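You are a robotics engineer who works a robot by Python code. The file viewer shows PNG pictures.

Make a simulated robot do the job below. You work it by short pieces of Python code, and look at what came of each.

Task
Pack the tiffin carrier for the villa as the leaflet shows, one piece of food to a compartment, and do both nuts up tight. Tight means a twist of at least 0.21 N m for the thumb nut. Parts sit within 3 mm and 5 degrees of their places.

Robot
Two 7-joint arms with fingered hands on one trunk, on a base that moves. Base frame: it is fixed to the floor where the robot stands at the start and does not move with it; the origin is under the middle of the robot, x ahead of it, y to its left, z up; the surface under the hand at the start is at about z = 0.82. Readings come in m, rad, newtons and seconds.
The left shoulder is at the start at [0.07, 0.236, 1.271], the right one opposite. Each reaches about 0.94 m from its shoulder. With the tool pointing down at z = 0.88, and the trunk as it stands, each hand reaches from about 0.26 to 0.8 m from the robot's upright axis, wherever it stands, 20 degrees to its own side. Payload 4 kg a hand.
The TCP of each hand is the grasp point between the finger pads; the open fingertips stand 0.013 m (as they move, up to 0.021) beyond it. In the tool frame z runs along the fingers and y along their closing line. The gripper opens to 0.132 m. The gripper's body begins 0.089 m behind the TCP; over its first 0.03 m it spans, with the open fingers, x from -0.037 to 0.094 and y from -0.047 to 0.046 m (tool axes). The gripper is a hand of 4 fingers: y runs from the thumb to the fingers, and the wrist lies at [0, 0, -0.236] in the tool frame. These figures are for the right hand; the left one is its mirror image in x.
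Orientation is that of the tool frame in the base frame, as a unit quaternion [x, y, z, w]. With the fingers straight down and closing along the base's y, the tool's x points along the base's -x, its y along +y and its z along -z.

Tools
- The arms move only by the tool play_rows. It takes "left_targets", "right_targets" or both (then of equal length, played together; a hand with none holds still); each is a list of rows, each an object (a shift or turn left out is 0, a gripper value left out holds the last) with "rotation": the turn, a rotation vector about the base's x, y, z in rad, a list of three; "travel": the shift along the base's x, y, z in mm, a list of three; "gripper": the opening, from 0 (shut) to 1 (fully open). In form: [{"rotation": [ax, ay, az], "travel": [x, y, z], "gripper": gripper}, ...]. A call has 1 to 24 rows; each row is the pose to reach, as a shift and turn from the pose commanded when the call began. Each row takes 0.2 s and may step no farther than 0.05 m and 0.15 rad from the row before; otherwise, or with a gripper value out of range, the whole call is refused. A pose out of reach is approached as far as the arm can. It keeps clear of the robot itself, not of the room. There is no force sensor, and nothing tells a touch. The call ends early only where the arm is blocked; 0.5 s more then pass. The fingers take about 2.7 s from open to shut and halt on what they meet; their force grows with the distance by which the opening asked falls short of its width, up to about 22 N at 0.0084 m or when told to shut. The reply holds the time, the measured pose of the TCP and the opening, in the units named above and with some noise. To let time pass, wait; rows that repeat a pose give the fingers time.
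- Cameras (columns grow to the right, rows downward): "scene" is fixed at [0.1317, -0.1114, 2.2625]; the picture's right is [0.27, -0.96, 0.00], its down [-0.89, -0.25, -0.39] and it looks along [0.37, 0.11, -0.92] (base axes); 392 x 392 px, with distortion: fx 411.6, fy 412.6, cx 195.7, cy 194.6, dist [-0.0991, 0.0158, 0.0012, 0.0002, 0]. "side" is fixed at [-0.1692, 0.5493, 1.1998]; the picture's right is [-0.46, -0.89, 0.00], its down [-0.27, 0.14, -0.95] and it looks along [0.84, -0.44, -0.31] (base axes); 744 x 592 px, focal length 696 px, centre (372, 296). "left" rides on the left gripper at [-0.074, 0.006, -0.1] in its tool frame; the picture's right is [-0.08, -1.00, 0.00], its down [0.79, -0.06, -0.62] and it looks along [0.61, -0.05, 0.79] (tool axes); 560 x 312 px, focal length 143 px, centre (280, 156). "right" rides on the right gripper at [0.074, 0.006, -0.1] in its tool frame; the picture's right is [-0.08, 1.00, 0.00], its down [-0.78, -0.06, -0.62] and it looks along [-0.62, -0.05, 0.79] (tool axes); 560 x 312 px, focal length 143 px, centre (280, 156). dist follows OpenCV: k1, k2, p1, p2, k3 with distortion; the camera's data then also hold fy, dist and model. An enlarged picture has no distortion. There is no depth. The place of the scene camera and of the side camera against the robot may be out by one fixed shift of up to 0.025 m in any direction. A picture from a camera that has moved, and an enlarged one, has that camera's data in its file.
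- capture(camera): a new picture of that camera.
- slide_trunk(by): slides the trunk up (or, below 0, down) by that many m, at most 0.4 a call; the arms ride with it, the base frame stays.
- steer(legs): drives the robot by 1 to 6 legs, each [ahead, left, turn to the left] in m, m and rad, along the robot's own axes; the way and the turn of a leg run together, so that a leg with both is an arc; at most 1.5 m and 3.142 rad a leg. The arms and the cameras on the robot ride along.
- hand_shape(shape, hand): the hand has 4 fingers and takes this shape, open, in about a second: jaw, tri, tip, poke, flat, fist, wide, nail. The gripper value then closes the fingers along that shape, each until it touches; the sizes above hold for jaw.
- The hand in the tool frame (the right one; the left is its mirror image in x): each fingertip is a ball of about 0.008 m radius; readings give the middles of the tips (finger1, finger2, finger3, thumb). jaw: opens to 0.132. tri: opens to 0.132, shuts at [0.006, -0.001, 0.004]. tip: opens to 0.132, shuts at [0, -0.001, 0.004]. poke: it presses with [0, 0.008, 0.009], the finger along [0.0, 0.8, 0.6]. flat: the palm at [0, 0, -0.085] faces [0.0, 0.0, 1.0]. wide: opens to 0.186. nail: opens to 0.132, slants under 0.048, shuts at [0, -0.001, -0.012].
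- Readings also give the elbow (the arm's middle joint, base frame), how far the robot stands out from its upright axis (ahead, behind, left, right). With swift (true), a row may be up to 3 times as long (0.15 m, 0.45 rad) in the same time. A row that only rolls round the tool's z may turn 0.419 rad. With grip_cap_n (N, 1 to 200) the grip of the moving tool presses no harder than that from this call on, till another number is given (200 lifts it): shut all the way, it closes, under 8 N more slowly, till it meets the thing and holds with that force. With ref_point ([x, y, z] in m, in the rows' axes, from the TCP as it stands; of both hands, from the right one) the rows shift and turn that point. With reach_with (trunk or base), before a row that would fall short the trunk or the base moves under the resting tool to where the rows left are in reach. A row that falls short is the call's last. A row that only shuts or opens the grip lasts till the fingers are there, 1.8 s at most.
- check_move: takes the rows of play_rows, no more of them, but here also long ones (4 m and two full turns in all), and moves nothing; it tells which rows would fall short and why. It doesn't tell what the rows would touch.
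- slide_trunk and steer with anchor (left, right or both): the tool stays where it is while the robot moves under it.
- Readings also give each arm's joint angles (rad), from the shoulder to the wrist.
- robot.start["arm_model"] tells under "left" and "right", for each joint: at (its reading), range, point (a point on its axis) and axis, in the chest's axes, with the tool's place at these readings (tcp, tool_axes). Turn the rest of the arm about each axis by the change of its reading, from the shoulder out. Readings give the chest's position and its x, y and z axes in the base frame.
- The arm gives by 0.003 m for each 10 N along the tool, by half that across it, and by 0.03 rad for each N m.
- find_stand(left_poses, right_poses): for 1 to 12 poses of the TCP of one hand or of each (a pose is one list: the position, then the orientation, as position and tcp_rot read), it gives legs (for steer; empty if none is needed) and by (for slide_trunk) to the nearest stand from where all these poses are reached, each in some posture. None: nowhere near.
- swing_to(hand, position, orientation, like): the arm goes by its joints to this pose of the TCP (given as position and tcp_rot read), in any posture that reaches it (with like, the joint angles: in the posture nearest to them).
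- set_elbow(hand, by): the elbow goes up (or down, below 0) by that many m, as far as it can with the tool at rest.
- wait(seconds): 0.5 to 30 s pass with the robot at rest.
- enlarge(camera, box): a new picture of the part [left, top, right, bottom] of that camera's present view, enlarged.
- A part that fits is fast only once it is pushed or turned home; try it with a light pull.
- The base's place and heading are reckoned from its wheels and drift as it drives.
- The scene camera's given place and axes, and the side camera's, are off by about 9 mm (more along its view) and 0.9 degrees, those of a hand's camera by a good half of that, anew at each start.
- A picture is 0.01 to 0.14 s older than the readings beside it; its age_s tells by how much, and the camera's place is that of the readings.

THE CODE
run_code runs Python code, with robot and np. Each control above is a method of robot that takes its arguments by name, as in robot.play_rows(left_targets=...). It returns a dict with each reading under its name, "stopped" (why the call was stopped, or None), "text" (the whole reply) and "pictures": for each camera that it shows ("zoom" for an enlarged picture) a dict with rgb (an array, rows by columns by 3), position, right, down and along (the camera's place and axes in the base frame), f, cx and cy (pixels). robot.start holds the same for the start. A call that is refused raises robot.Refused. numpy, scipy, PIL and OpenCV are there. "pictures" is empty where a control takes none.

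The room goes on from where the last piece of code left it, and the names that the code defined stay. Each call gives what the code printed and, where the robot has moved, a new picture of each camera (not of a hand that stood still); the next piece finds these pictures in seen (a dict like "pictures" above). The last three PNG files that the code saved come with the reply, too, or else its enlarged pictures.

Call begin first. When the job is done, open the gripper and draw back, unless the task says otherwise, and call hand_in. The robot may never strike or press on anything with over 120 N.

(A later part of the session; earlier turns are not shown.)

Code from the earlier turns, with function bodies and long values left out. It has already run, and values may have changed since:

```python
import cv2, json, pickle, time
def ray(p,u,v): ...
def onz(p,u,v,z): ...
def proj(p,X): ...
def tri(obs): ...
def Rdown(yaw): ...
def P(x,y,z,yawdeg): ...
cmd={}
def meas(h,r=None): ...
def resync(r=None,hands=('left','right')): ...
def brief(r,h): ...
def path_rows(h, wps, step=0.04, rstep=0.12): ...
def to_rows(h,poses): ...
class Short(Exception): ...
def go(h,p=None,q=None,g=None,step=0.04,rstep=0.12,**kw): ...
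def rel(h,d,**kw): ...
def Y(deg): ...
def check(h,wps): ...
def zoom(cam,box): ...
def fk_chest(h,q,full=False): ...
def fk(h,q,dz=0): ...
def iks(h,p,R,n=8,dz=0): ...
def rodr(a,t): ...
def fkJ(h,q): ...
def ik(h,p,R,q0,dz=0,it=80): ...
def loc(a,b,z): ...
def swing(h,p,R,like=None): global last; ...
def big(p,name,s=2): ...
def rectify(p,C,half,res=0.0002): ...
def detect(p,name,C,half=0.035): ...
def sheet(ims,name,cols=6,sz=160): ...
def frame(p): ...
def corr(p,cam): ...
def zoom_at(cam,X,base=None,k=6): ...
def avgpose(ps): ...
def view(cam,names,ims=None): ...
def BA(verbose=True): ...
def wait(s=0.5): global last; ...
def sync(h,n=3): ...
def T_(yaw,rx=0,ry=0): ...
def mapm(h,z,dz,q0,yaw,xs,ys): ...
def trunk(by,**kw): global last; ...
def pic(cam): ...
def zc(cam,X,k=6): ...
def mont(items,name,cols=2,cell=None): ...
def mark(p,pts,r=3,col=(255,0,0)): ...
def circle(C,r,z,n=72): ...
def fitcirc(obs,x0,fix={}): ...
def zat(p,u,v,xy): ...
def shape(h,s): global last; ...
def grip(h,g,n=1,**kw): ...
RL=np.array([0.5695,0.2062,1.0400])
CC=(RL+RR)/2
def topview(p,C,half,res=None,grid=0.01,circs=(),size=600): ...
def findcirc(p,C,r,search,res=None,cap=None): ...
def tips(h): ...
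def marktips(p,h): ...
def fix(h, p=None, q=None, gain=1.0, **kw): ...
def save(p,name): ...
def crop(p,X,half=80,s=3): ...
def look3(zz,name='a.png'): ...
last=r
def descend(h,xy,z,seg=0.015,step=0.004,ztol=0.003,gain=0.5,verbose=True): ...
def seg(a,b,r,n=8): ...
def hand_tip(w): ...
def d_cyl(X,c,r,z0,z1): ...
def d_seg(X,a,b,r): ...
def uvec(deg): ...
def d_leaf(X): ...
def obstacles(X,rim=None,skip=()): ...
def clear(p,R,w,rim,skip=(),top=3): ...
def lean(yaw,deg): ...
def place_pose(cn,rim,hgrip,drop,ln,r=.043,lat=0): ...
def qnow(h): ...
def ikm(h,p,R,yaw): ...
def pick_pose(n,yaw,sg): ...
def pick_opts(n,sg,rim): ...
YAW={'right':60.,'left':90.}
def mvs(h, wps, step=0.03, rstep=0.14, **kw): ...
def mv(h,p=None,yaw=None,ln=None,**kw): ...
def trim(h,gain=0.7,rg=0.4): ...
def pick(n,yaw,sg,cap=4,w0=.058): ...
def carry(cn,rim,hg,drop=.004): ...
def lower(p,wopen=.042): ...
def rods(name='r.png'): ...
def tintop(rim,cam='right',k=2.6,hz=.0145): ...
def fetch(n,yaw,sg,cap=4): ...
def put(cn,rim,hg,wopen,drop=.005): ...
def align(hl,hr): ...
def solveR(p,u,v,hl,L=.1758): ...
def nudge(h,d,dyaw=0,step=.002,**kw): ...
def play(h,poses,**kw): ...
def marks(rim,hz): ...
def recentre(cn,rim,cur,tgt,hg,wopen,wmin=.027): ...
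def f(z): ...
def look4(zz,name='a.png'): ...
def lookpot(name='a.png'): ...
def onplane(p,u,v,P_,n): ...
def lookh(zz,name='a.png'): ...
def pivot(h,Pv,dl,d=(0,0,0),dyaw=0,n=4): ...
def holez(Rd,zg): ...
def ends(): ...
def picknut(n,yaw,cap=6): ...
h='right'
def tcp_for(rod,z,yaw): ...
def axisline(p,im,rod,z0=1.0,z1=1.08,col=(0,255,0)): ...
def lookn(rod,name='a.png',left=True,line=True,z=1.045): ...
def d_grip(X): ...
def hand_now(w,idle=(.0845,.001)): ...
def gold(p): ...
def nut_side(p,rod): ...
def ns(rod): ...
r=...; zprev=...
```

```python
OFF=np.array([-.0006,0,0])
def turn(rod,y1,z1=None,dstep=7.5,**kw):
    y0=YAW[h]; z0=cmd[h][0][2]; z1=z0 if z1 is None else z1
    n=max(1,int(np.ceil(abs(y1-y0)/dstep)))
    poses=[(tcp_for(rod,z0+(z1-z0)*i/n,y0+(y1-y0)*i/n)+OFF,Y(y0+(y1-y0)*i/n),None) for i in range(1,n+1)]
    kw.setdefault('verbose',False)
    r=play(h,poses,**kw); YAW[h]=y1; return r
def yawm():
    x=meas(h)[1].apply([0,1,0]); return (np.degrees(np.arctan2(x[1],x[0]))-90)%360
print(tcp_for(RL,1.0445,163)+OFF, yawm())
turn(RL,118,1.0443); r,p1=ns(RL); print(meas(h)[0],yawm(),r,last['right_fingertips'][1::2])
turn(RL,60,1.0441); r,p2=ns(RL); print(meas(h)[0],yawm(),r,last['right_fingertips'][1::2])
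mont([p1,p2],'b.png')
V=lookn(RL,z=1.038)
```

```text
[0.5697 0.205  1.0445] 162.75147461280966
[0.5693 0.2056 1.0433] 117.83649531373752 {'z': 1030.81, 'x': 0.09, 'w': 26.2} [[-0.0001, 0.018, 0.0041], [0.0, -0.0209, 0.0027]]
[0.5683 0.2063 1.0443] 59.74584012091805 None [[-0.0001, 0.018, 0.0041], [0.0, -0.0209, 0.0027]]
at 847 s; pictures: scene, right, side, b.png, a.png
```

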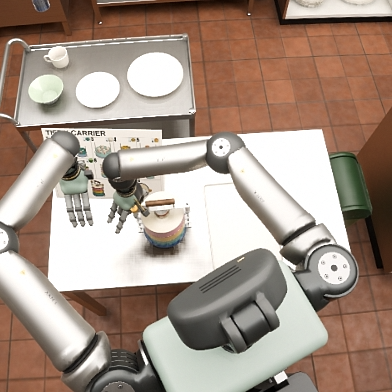

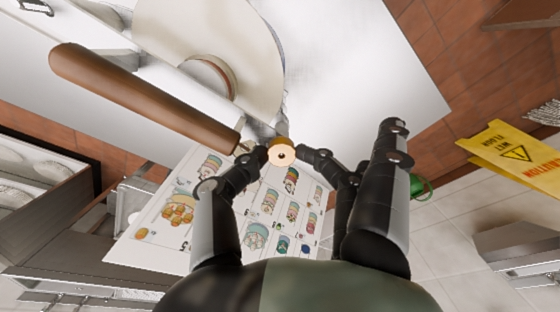

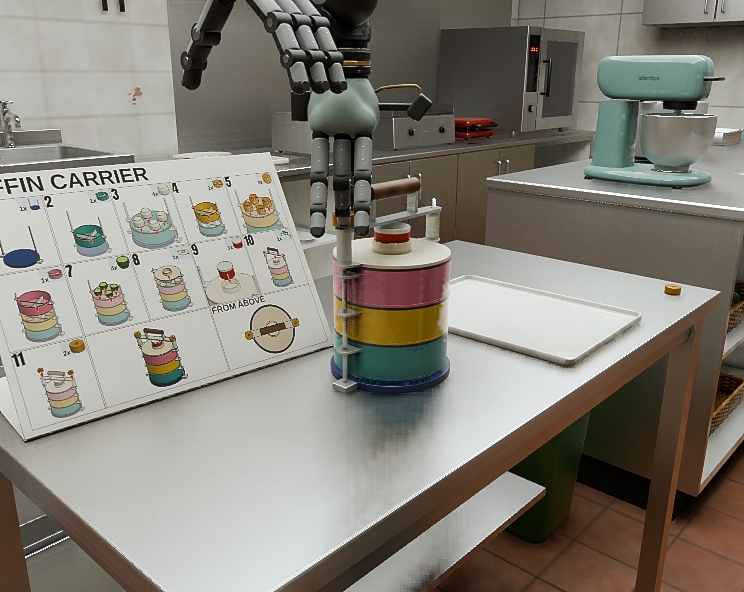

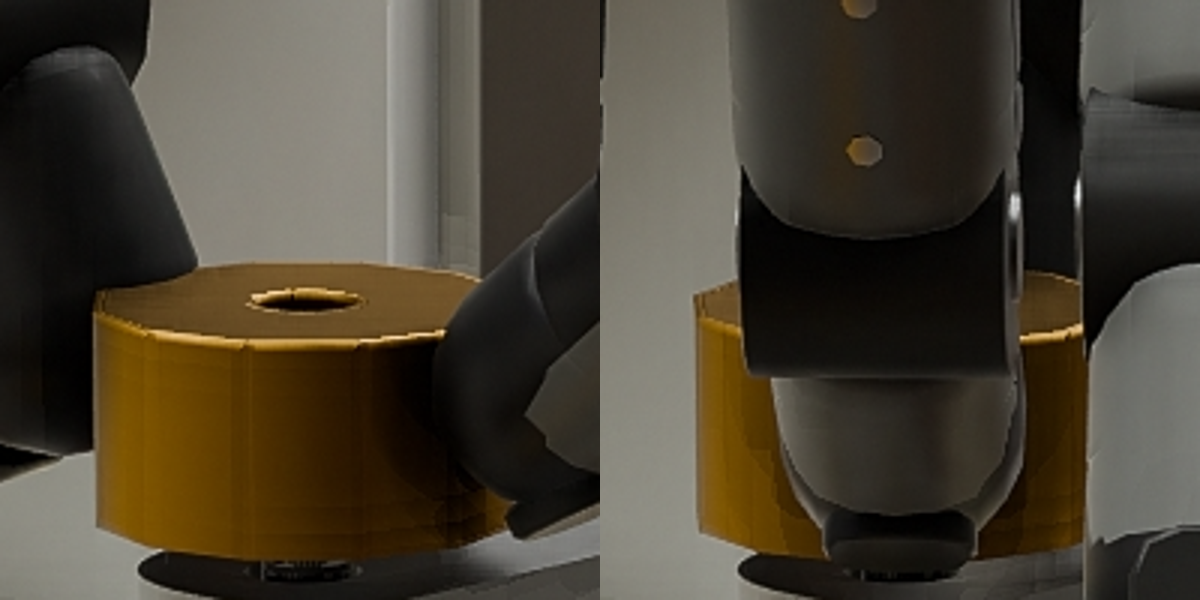

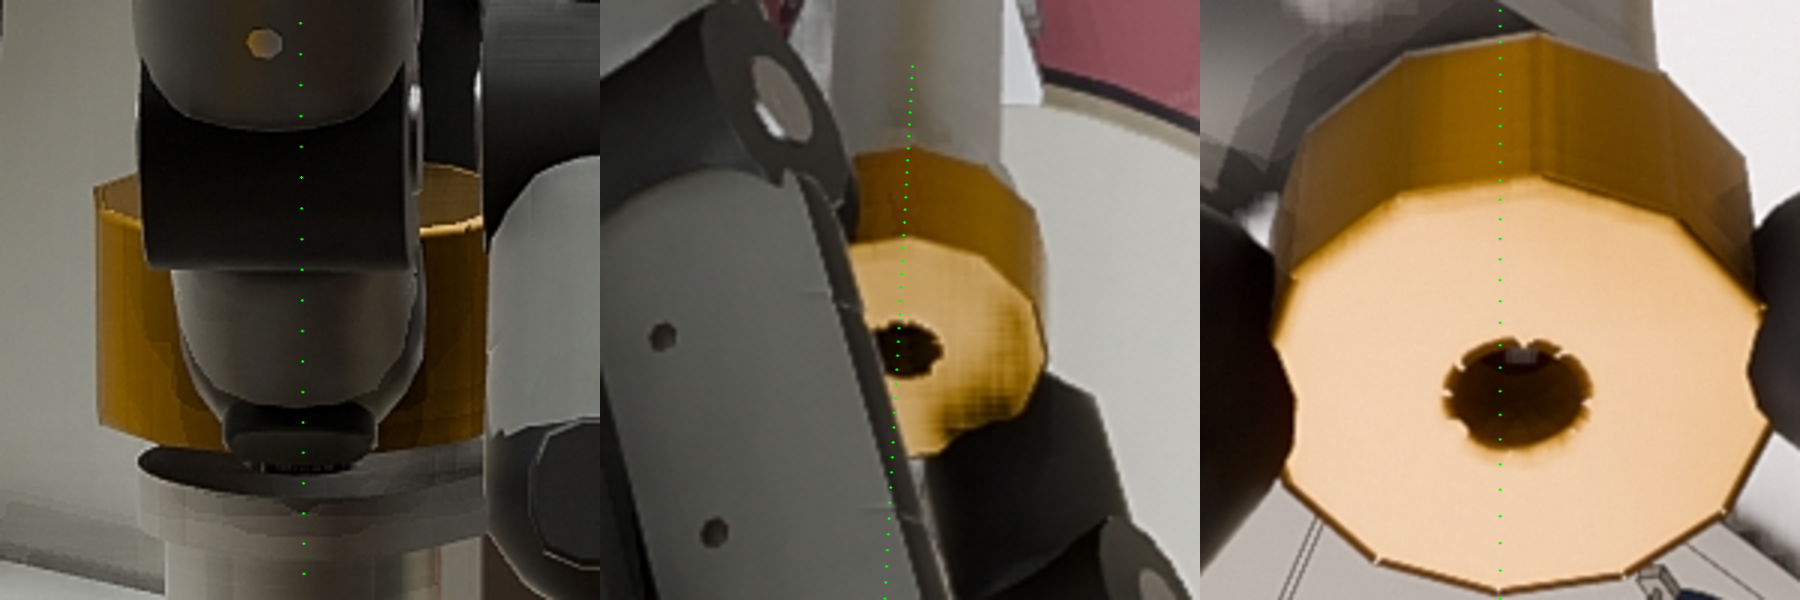

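```python
def nut_hand():
    p=meas(h)[0]; X=p+meas(h)[1].apply([0,0,.004]); return crop(zc('right',X),X,130,2)
turn(RL,60,1.0447)
grip(h,.035/.132,2); print(last['right_grip_width'],last['right_fingertips'])
a=nut_hand()
turn(RL,150,dstep=8.4); r,p1=ns(RL); print(meas(h)[0],yawm(),r)
b=nut_hand()
grip(h,.1,3,grip_cap_n=6); print(last['right_grip_width'],last['right_fingertips'])
c_=nut_hand(); r,p2=ns(RL); print(r)
mont([a,b,c_],'a.png',3); mont([p1,p2],'b.png')
```

```text
0.0339 [[0.023, 0.1019, -0.0113], [0.0002, 0.0252, 0.0055], [-0.0225, 0.0982, -0.0088], [0.0, -0.0263, 0.004]]
[0.5705 0.2055 1.0454] 149.62052453093716 {'z': 1030.73, 'x': 0.26, 'w': 26.4}
0.0218 [[0.0234, 0.0922, -0.0038], [-0.0005, 0.0185, 0.0054], [-0.0229, 0.0924, -0.0028], [-0.0006, -0.0209, 0.0028]]
{'z': 1030.72, 'x': -0.31, 'w': 25.4}
at 855 s; pictures: scene, right, side, a.png, b.png
```

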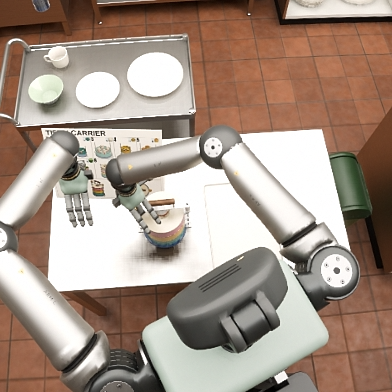

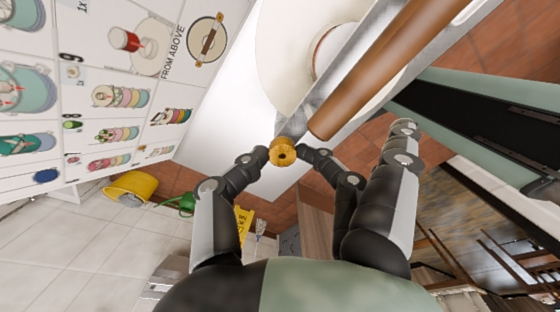

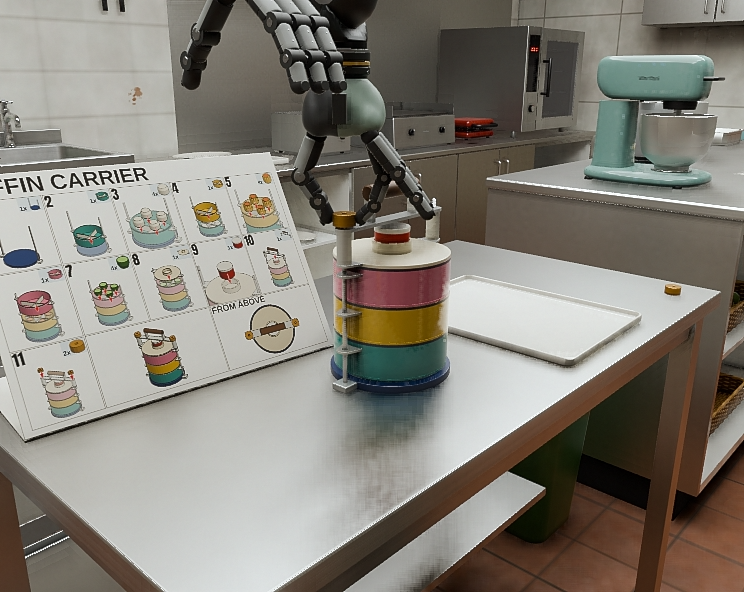

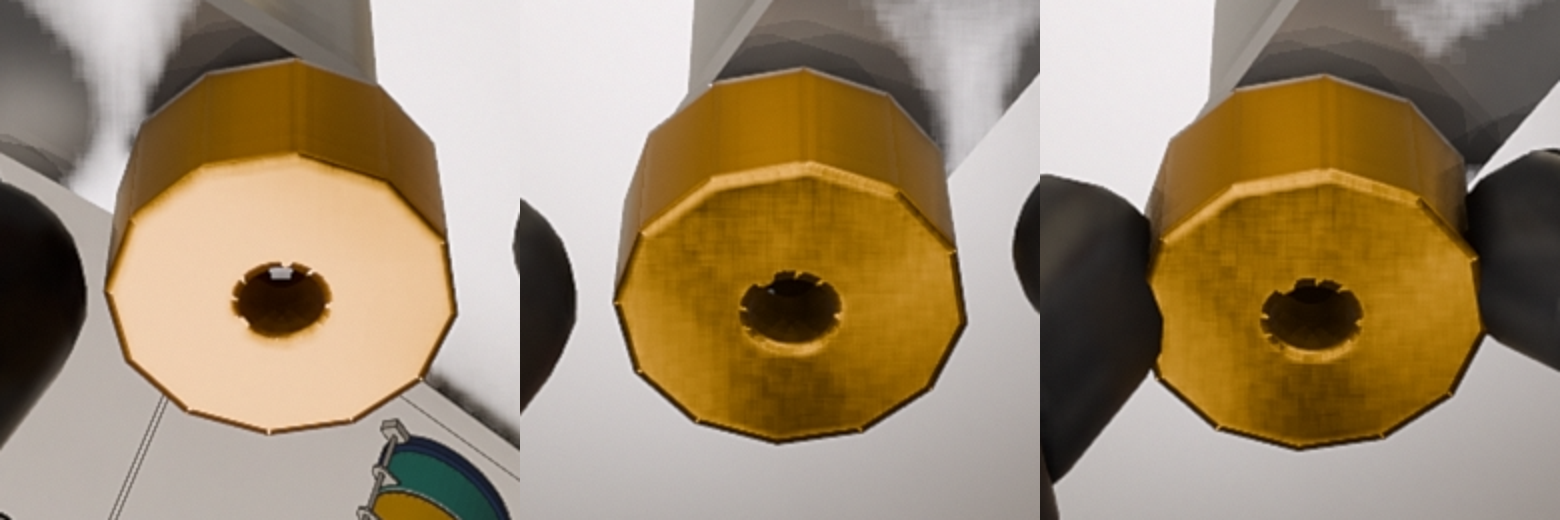

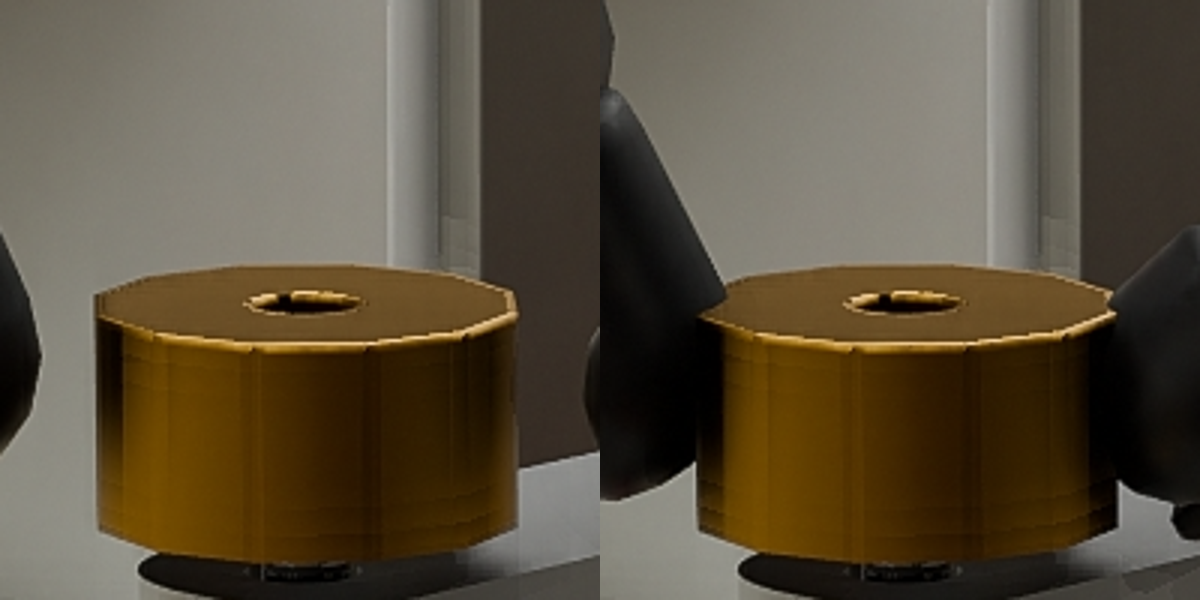

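```python
LOG=[]
def stroke(rod,y0=150,y1=60,cap=8,zoff=.0140,closed=False,zn=None):
    # hand is at y0, open (or closed); ends at y0, open
    if not closed: grip(h,.1,2,grip_cap_n=cap)
    w=last['right_grip_width']; ft=last['right_fingertips']
    turn(rod,y1,cmd[h][0][2]-.00025*(y0-y1)/90)
    ye=yawm(); ft2=last['right_fingertips']; a=nut_hand()
    grip(h,.035/.132,1)
    turn(rod,y0,dstep=8.4); r,p=ns(rod)
    print('w',w,'yaw end',round(ye,2),'tips',ft2[1],ft2[3],'idle y',ft2[0][1],ft2[2][1],r,flush=True)
    LOG.append(r); return r,a,p
ims=[]
for i in range(4):
    r,a,p=stroke(RL,closed=(i==0),cap=8); ims.append(a)
mont(ims,'a.png',4); mont([p],'b.png')
```

```text
w 0.0218 yaw end 59.59 tips [-0.0005, 0.0185, 0.0054] [0.0005, -0.0207, 0.0036] idle y 0.0824 0.0821 {'z': 1030.45, 'x': 0.27, 'w': 26.3}
w 0.0231 yaw end 59.85 tips [-0.0006, 0.0179, 0.0053] [0.0006, -0.0207, 0.0027] idle y 0.083 0.0781 {'z': 1030.21, 'x': 0.26, 'w': 26.1}
w 0.0237 yaw end 59.75 tips [-0.0004, 0.0177, 0.0051] [0.0001, -0.0212, 0.0032] idle y 0.0833 0.0793 {'z': 1029.97, 'x': 0.28, 'w': 26.2}
w 0.0246 yaw end 59.59 tips [0.0002, 0.0184, 0.0045] [-0.0001, -0.0211, 0.0027] idle y 0.0787 0.0783 {'z': 1029.73, 'x': 0.15, 'w': 26.3}
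at 887 s; pictures: scene, right, side, b.png
```

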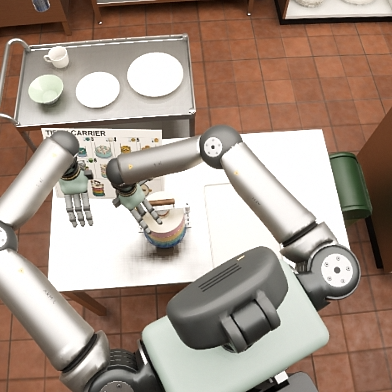

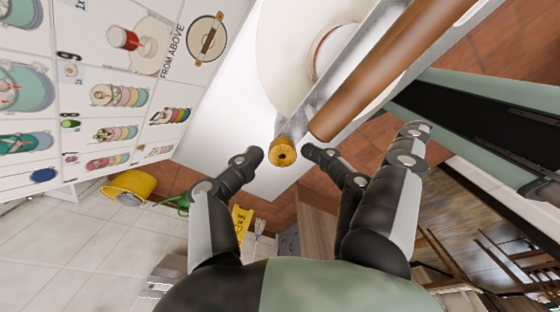

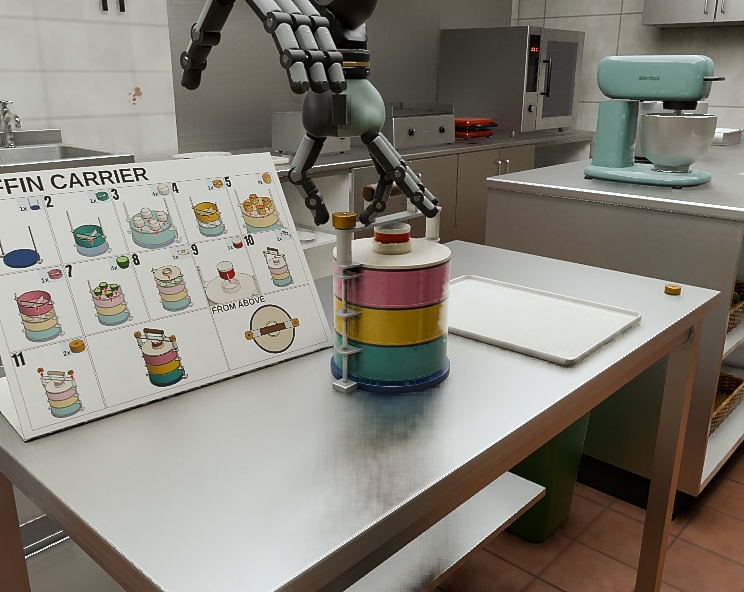

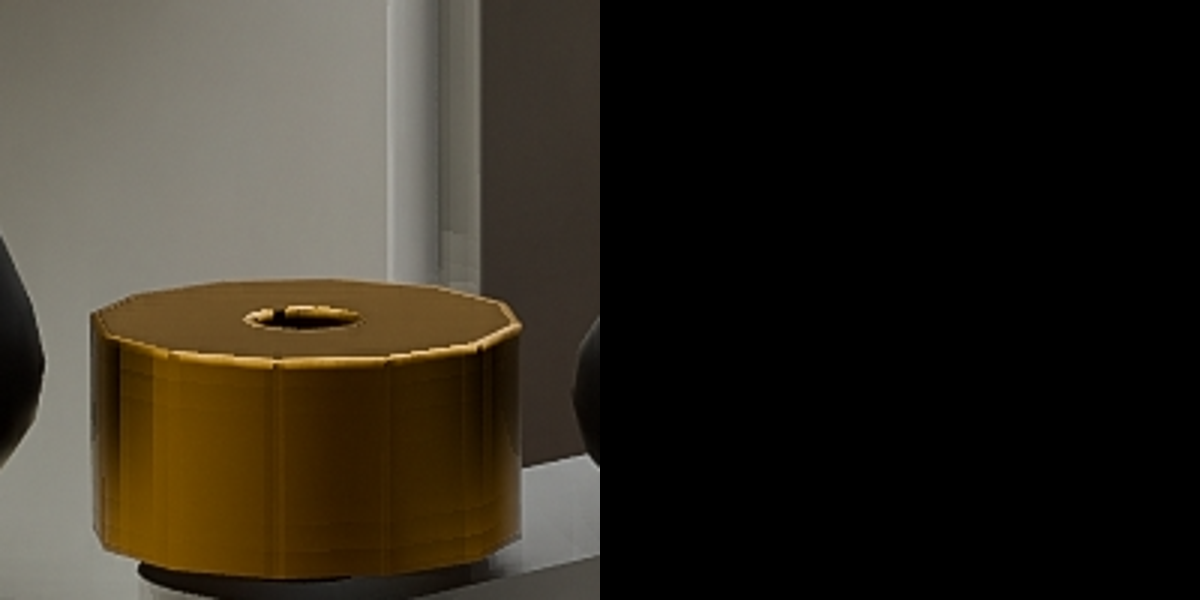

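```python
BP=np.array([CC[0],CC[1],.84])
def basepic(): return zc('side',BP,4)
REF=basepic()
def moved(ref=None):
    ref=ref or REF; q=basepic()
    g=lambda p: cv2.cvtColor(np.asarray(p['rgb']).astype('uint8'),cv2.COLOR_RGB2GRAY).astype('float32')
    out=[]
    for X in (np.r_[RL[:2],.835],np.r_[CC[:2]+.07*uvec(242)[:2],.85]):
        u,v=proj(ref,X)[0].astype(int); A=g(ref)[v-40:v+40,u-40:u+40]; B=g(q)[v-55:v+55,u-55:u+55]
        m=cv2.matchTemplate(B,A,cv2.TM_CCOEFF_NORMED); j,i=np.unravel_index(np.argmax(m),m.shape); out.append((int(i-15),int(j-15),round(float(m.max()),2)))
    return out
print(moved())
zp=r['z']
for i in range(7):
    r,a,p=stroke(RL,cap=8); print(moved())
    if zp-r['z']<.17: break
    zp=r['z']
mont([p,a],'b.png'); mont([REF],'a.png',1)
```

```text
[(0, 0, 1.0), (0, 0, 1.0)]
w 0.0241 yaw end 59.59 tips [0.0, 0.0179, 0.0045] [-0.0001, -0.0212, 0.0034] idle y 0.0872 0.0802 {'z': 1029.46, 'x': 0.15, 'w': 26.3}
[(0, 0, 1.0), (0, 0, 1.0)]
w 0.0235 yaw end 59.75 tips [0.0, 0.0182, 0.0053] [0.0002, -0.0204, 0.0034] idle y 0.0872 0.0844 {'z': 1029.21, 'x': 0.16, 'w': 26.3}
[(0, 0, 1.0), (0, 0, 1.0)]
w 0.0236 yaw end 59.59 tips [-0.0003, 0.0175, 0.0047] [0.0005, -0.0211, 0.0031] idle y 0.0775 0.0781 {'z': 1028.98, 'x': 0.15, 'w': 26.3}
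[(0, 0, 1.0), (0, 0, 1.0)]
w 0.0233 yaw end 59.75 tips [-0.0011, 0.0178, 0.0039] [0.0, -0.0208, 0.0028] idle y 0.0772 0.0773 {'z': 1028.7, 'x': 0.16, 'w': 26.2}
[(0, 0, 1.0), (0, 0, 1.0)]
w 0.0247 yaw end 59.75 tips [-0.0002, 0.0174, 0.0033] [0.0007, -0.021, 0.0036] idle y 0.0872 0.0869 {'z': 1028.44, 'x': 0.16, 'w': 26.2}
[(0, 0, 1.0), (0, 0, 1.0)]
w 0.0225 yaw end 59.84 tips [0.0003, 0.0183, 0.0052] [-0.0002, -0.0209, 0.0029] idle y 0.0786 0.0785 {'z': 1028.36, 'x': 0.15, 'w': 26.2}
[(0, 0, 1.0), (0, 0, 1.0)]
at 938 s; pictures: scene, side, b.png, a.png
```

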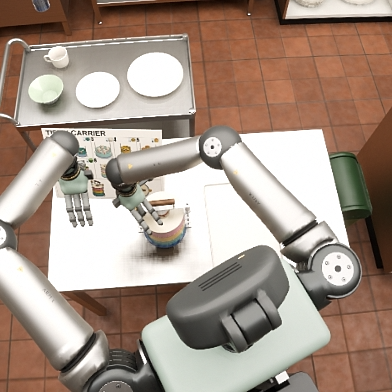

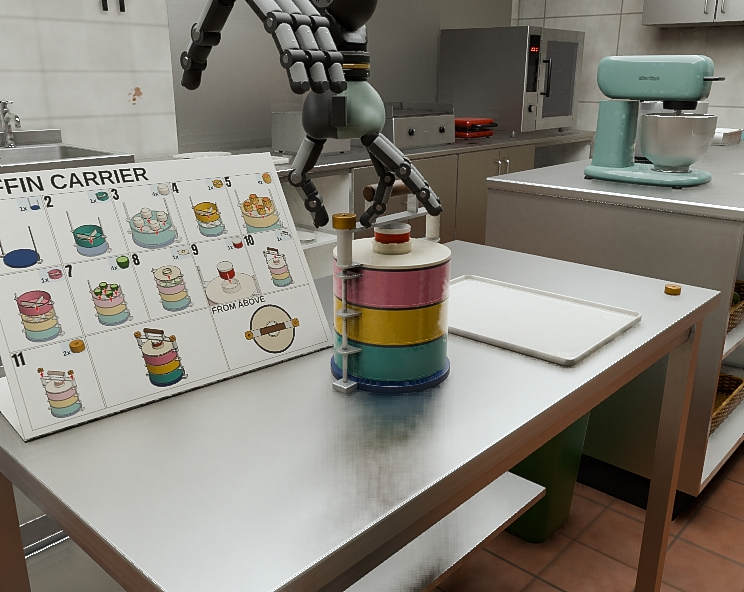

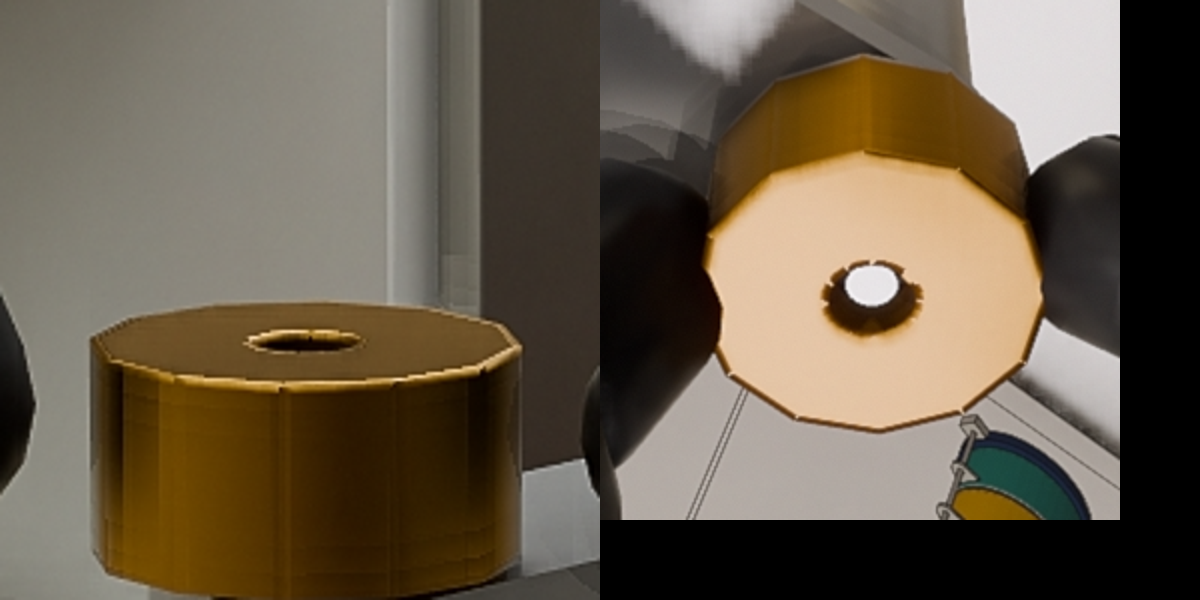

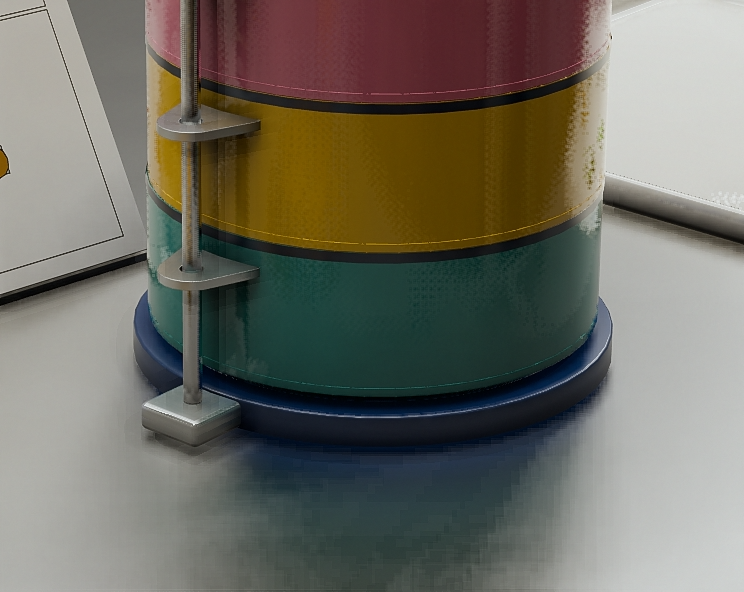

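```python
def ns(rod):
    X=np.r_[rod[:2],1.034]; p=crop(zc('side',X),X,100,3); r=nut_side(p,rod)
    return (None if r is None else {k:float(v) for k,v in r.items()}),p
r,p=ns(RL); print(r, cmd[h][0]); zp=r['z']; ims=[p]; im2=[]
for i in range(4):
    r,a,p=stroke(RL,cap=8); print(moved()); ims.append(p); im2.append(a)
    if zp-r['z']<.17: break
    zp=r['z']
mont(ims[-3:],'b.png',3); mont(im2,'a.png',4)
```

```text
{'z': 1028.11, 'x': 0.15, 'w': 26.2} [0.5694 0.2049 1.0422]
w 0.0238 yaw end 60.0 tips [-0.0001, 0.0188, 0.0048] [0.0002, -0.0217, 0.0026] idle y 0.0879 0.0879 {'z': 1027.9, 'x': 0.18, 'w': 26.1}
[(0, 0, 1.0), (0, 0, 1.0)]
w 0.0214 yaw end 59.84 tips [0.0004, 0.0172, 0.005] [0.0003, -0.0209, 0.0036] idle y 0.0777 0.0824 {'z': 1027.79, 'x': 0.18, 'w': 26.1}
[(0, 0, 1.0), (0, 0, 1.0)]
at 955 s; pictures: scene, side, b.png
```

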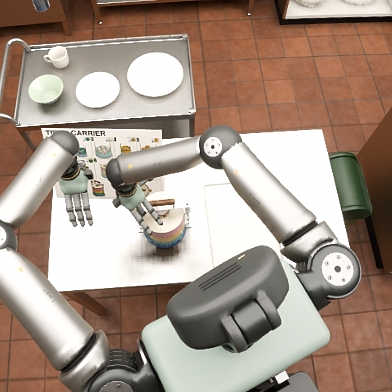

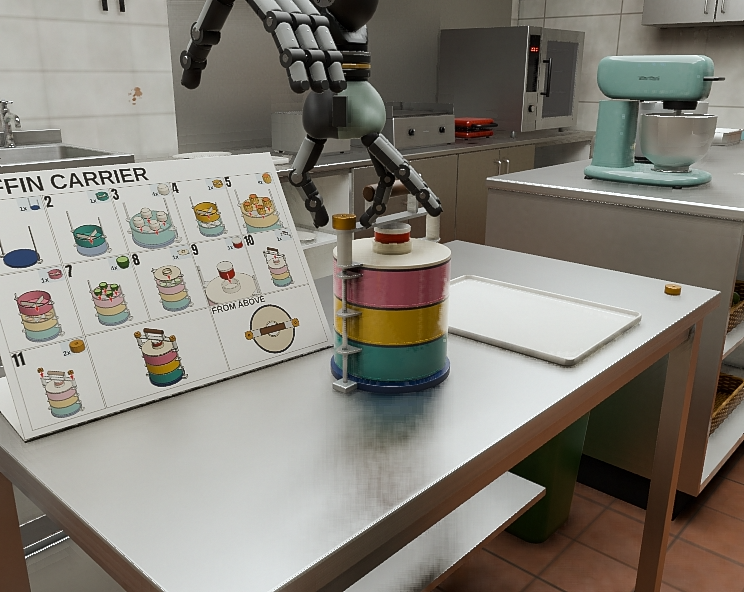

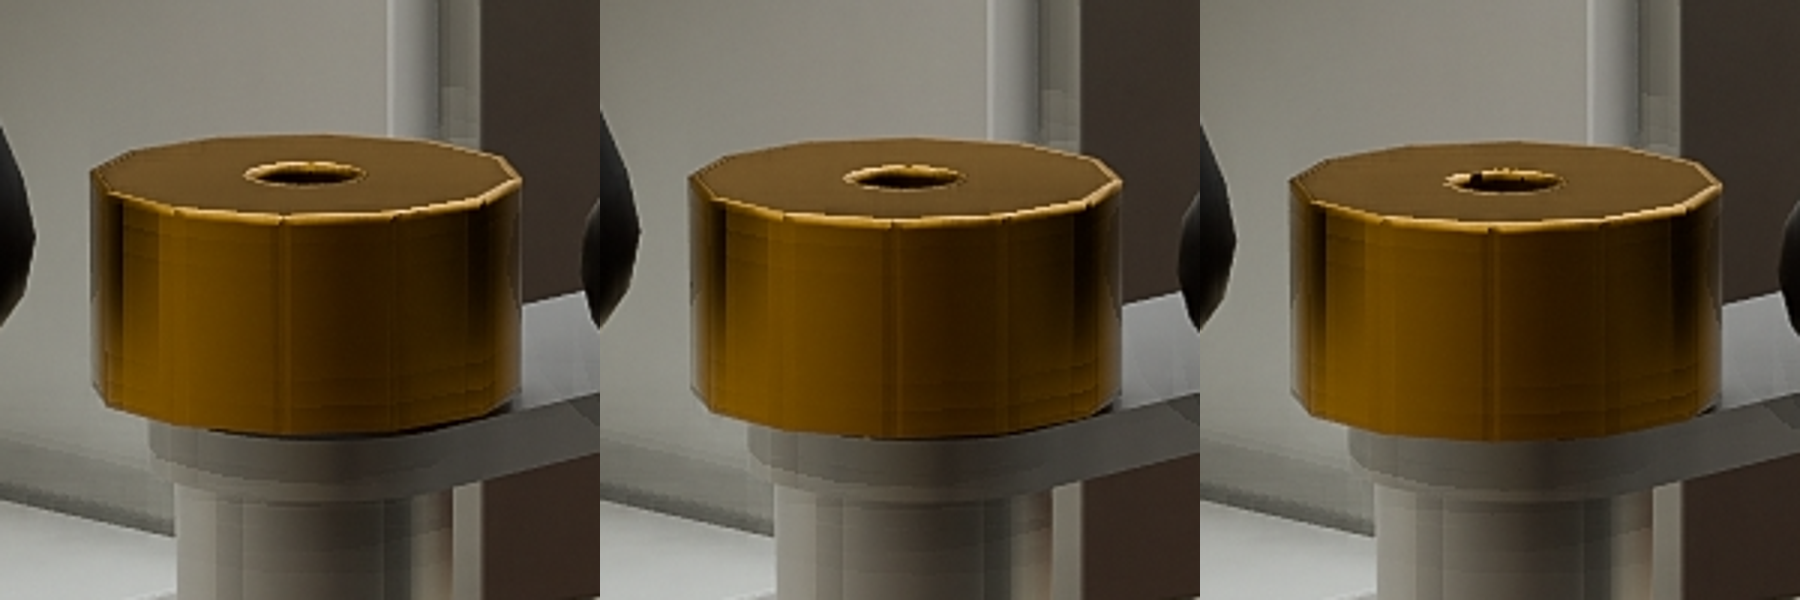

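```python
from scipy.ndimage import map_coordinates
from scipy.optimize import least_squares
def goldness(p):
    im=np.asarray(p['rgb']).astype(float); return (im[...,0]-im[...,2])/(im.sum(2)+30)
def nut_top(p,rod):
    G=goldness(p); d=np.array(p['position'])[:2]-rod[:2]; d/=np.linalg.norm(d); e=np.array([-d[1],d[0]])
    zs=np.arange(1.036,1.056,.00002); out=[]
    for t in np.linspace(-.006,.003,19):
        xy=rod[:2]-d*np.sqrt(.0136**2-t*t)+e*t
        uv=proj(p,np.c_[np.full(len(zs),xy[0]),np.full(len(zs),xy[1]),zs]); g=map_coordinates(G,[uv[:,1]-.5,uv[:,0]-.5],order=1,mode='nearest')
        k=np.nonzero(g>.17)[0]
        if len(k): out.append(zs[k.max()])
    return round(float(np.mean(out))*1000,3)
def nut_ang(rod,zt,p=None,show=False):
    X=np.r_[rod[:2],zt]; p=p or zc('right',X); G=goldness(p)
    d=X[:2]-np.array(p['position'])[:2]; a0=np.arctan2(d[1],d[0])
    th=a0+np.radians(np.arange(-62,62.1,1)); rs=np.arange(.009,.018,.00002); P=[]
    for t in th:
        pts=X+np.c_[rs*np.cos(t),rs*np.sin(t),0*rs]; uv=proj(p,pts); g=map_coordinates(G,[uv[:,1]-.5,uv[:,0]-.5],order=1,mode='nearest')
        thr=.5*(np.median(g[:60])+np.median(g[-40:])); k=np.nonzero(g>thr)[0]
        if len(k): P.append(pts[k.max(),:2])
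    P=(np.array(P)-X[:2])*1000
    def f(x):
        q=P-x[:2]; a=np.degrees(np.arctan2(q[:,1],q[:,0])); return np.hypot(*q.T)*np.cos(np.radians((a-x[2]+15)%30-15))-x[3]
    best=min((least_squares(f,[0,0,a,13.5],loss='soft_l1',f_scale=.05) for a in (0,7.5,15,22.5)),key=lambda s:s.cost)
    return round(best.x[2]%30,1),np.round(best.x[[0,1,3]],2).tolist(),round(float(np.std(best.fun)),3)
print([nut_top(q,RL) for q in ims])
print(nut_ang(RL,1.0416),nut_ang(RL,1.0416))
```

```text
[1042.164, 1041.922, 1041.666]
(np.float64(15.5), [-1.04, 1.31, 13.35], 0.026) (np.float64(15.5), [-1.04, 1.31, 13.35], 0.027)
at 955 s; pictures: 1813_zoom.png, 1815_zoom.png
```

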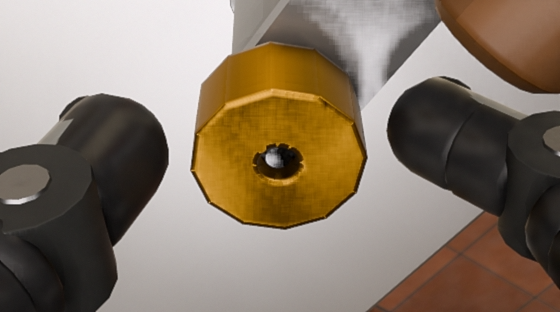

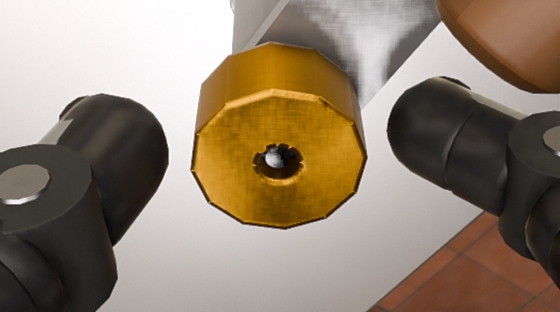

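```python
def fine(rod,ys,zt=1.0416,verbose=True):
    out=[]
    for y in ys:
        turn(rod,y); a=nut_ang(rod,zt); ym=yawm(); ft=last['right_fingertips']
        out.append((y,ym,a[0]))
        if verbose: print('cmd',y,'meas',round(ym,2),'j7',last['right_joint angles'][6],'nut',a[0],'rel',round((a[0]-ym+15)%30-15,1),'fit',a[1],a[2],'tipx',ft[1][0],ft[3][0],'w',last['right_grip_width'],moved())
    return out
turn(RL,137,1.0422); grip(h,.1,2,grip_cap_n=8)
o=fine(RL,[136,128,120,112,104,96,88,80,72])
a=nut_hand(); r,p=ns(RL); mont([a,p],'a.png')
```

```text
cmd 136 meas 135.84 j7 -0.278 nut 14.6 rel -1.2 fit [-1.97, 0.11, 13.33] 0.03 tipx -0.0002 0.0008 w 0.0223 [(0, 0, 1.0), (0, 0, 1.0)]
cmd 128 meas 127.95 j7 -0.157 nut 7.4 rel -0.5 fit [-1.63, 1.23, 13.35] 0.027 tipx -0.0002 0.0008 w 0.0223 [(0, 0, 1.0), (0, 0, 1.0)]
cmd 120 meas 120.25 j7 -0.047 nut 29.9 rel -0.4 fit [-1.67, 0.88, 13.37] 0.029 tipx -0.0002 0.0008 w 0.0228 [(0, 0, 1.0), (0, 0, 1.0)]
cmd 112 meas 111.86 j7 0.08 nut 21.5 rel -0.4 fit [-0.92, -0.61, 13.38] 0.021 tipx -0.0002 0.0008 w 0.0229 [(0, 0, 1.0), (0, 0, 1.0)]
cmd 104 meas 104.06 j7 0.195 nut 13.9 rel -0.2 fit [-1.11, 1.03, 13.43] 0.022 tipx -0.0002 0.0008 w 0.0232 [(0, 0, 1.0), (0, 0, 1.0)]
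cmd 96 meas 95.75 j7 0.325 nut 5.8 rel 0.0 fit [-1.59, 1.94, 13.48] 0.41 tipx -0.0002 0.0008 w 0.0232 [(0, 0, 1.0), (0, 0, 1.0)]
cmd 88 meas 87.89 j7 0.445 nut 28.1 rel 0.2 fit [-0.72, 1.48, 13.55] 0.505 tipx -0.0002 0.0008 w 0.0232 [(0, 0, 1.0), (0, 0, 1.0)]
cmd 80 meas 80.18 j7 0.564 nut 21.3 rel 1.1 fit [-1.57, 0.61, 13.53] 1.162 tipx -0.0002 0.0008 w 0.0232 [(0, 0, 1.0), (0, 0, 1.0)]
cmd 72 meas 72.18 j7 0.682 nut 13.9 rel 1.7 fit [-1.65, 0.81, 13.47] 1.343 tipx -0.0002 0.0008 w 0.0229 [(0, 0, 1.0), (0, 0, 1.0)]
at 964 s; pictures: scene, right, side, a.png
```

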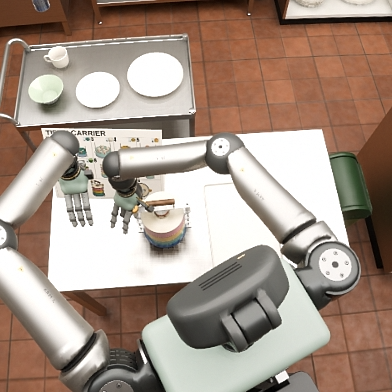

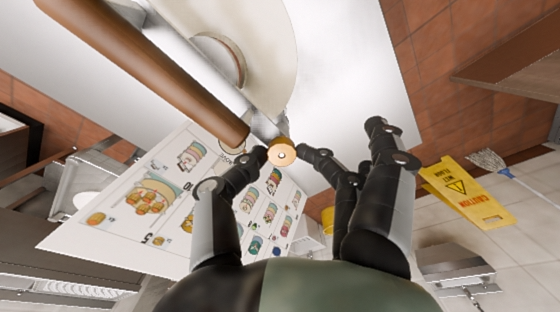

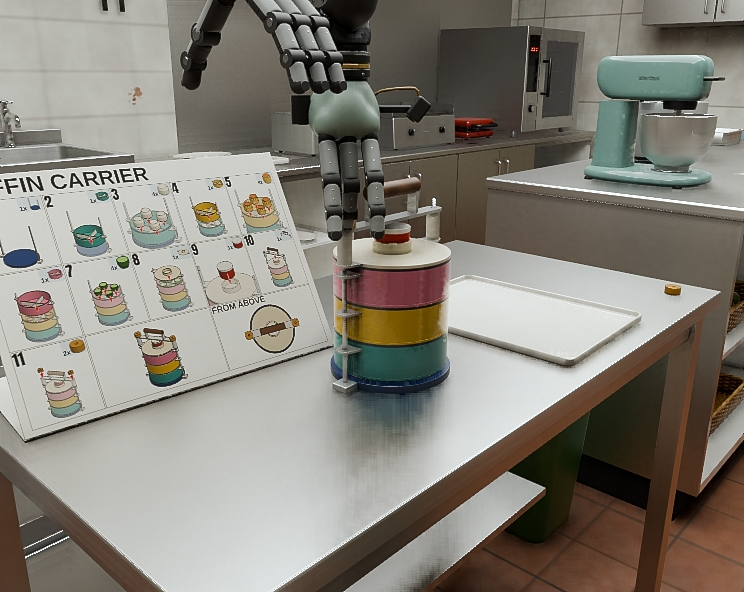

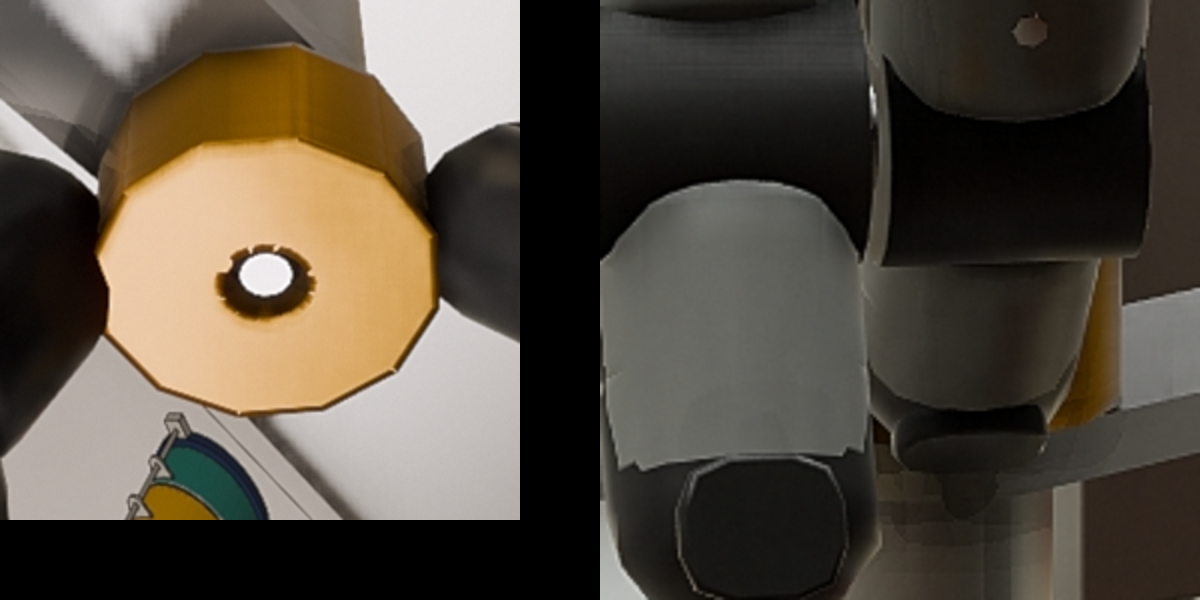

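```python
def release(rod,y0,z=None):
    grip(h,.035/.132,1); turn(rod,y0,z,dstep=8.4); r,p=ns(rod); zt=nut_top(p,rod); a=nut_ang(rod,zt/1000); print('top',zt,'ang',a,moved()); return zt,a[0],p
zt,an,p=release(RL,135,1.0420)
grip(h,.1,2,grip_cap_n=8)
o=fine(RL,[134,126,118,110,102,94,86,78,70],zt/1000)
a=nut_hand(); zt,an,p2=release(RL,135,1.0420); mont([a,p,p2],'a.png',3)
```

```text
top 1041.498 ang (np.float64(13.9), [-0.96, 0.79, 13.27], 0.037) [(0, 0, 1.0), (0, 0, 1.0)]
cmd 134 meas 133.74 j7 -0.267 nut 13.2 rel -0.5 fit [-0.12, 0.75, 13.24] 0.032 tipx 0.0008 0.0003 w 0.022 [(0, 0, 1.0), (0, 0, 1.0)]
cmd 126 meas 126.1 j7 -0.152 nut 4.8 rel -1.3 fit [-1.14, 1.54, 13.3] 0.344 tipx 0.0008 0.0003 w 0.022 [(0, 0, 1.0), (0, 0, 1.0)]
cmd 118 meas 117.74 j7 -0.031 nut 26.8 rel -0.9 fit [-1.96, 0.92, 13.35] 0.518 tipx 0.0008 0.0003 w 0.022 [(0, 0, 1.0), (0, 0, 1.0)]
cmd 110 meas 110.11 j7 0.086 nut 18.7 rel -1.4 fit [-1.31, 0.38, 13.38] 0.168 tipx 0.0008 0.0003 w 0.022 [(0, 0, 1.0), (0, 0, 1.0)]
cmd 102 meas 102.18 j7 0.206 nut 10.7 rel -1.5 fit [-1.95, 0.51, 13.44] 0.551 tipx 0.0008 0.0003 w 0.0221 [(0, 0, 1.0), (0, 0, 1.0)]
cmd 94 meas 93.81 j7 0.332 nut 2.4 rel -1.4 fit [-0.92, 1.68, 13.54] 0.539 tipx 0.0008 0.0003 w 0.0221 [(0, 0, 1.0), (0, 0, 1.0)]
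cmd 86 meas 86.03 j7 0.452 nut 25.0 rel -1.0 fit [-1.04, 1.64, 13.48] 0.824 tipx 0.0008 0.0003 w 0.0221 [(0, 0, 1.0), (0, 0, 1.0)]
cmd 78 meas 77.82 j7 0.579 nut 17.6 rel -0.2 fit [-2.0, 1.44, 13.6] 1.252 tipx 0.0008 0.0003 w 0.0221 [(0, 0, 1.0), (0, 0, 1.0)]
cmd 70 meas 69.96 j7 0.74 nut 9.3 rel -0.7 fit [-0.63, 1.41, 13.51] 1.181 tipx -0.0002 0.0003 w 0.0219 [(0, 0, 0.99), (0, 0, 1.0)]
top 1041.313 ang (np.float64(8.7), [-1.28, 1.9, 13.38], 0.027) [(0, 0, 1.0), (0, 0, 1.0)]
at 980 s; pictures: scene, right, side, a.png
```

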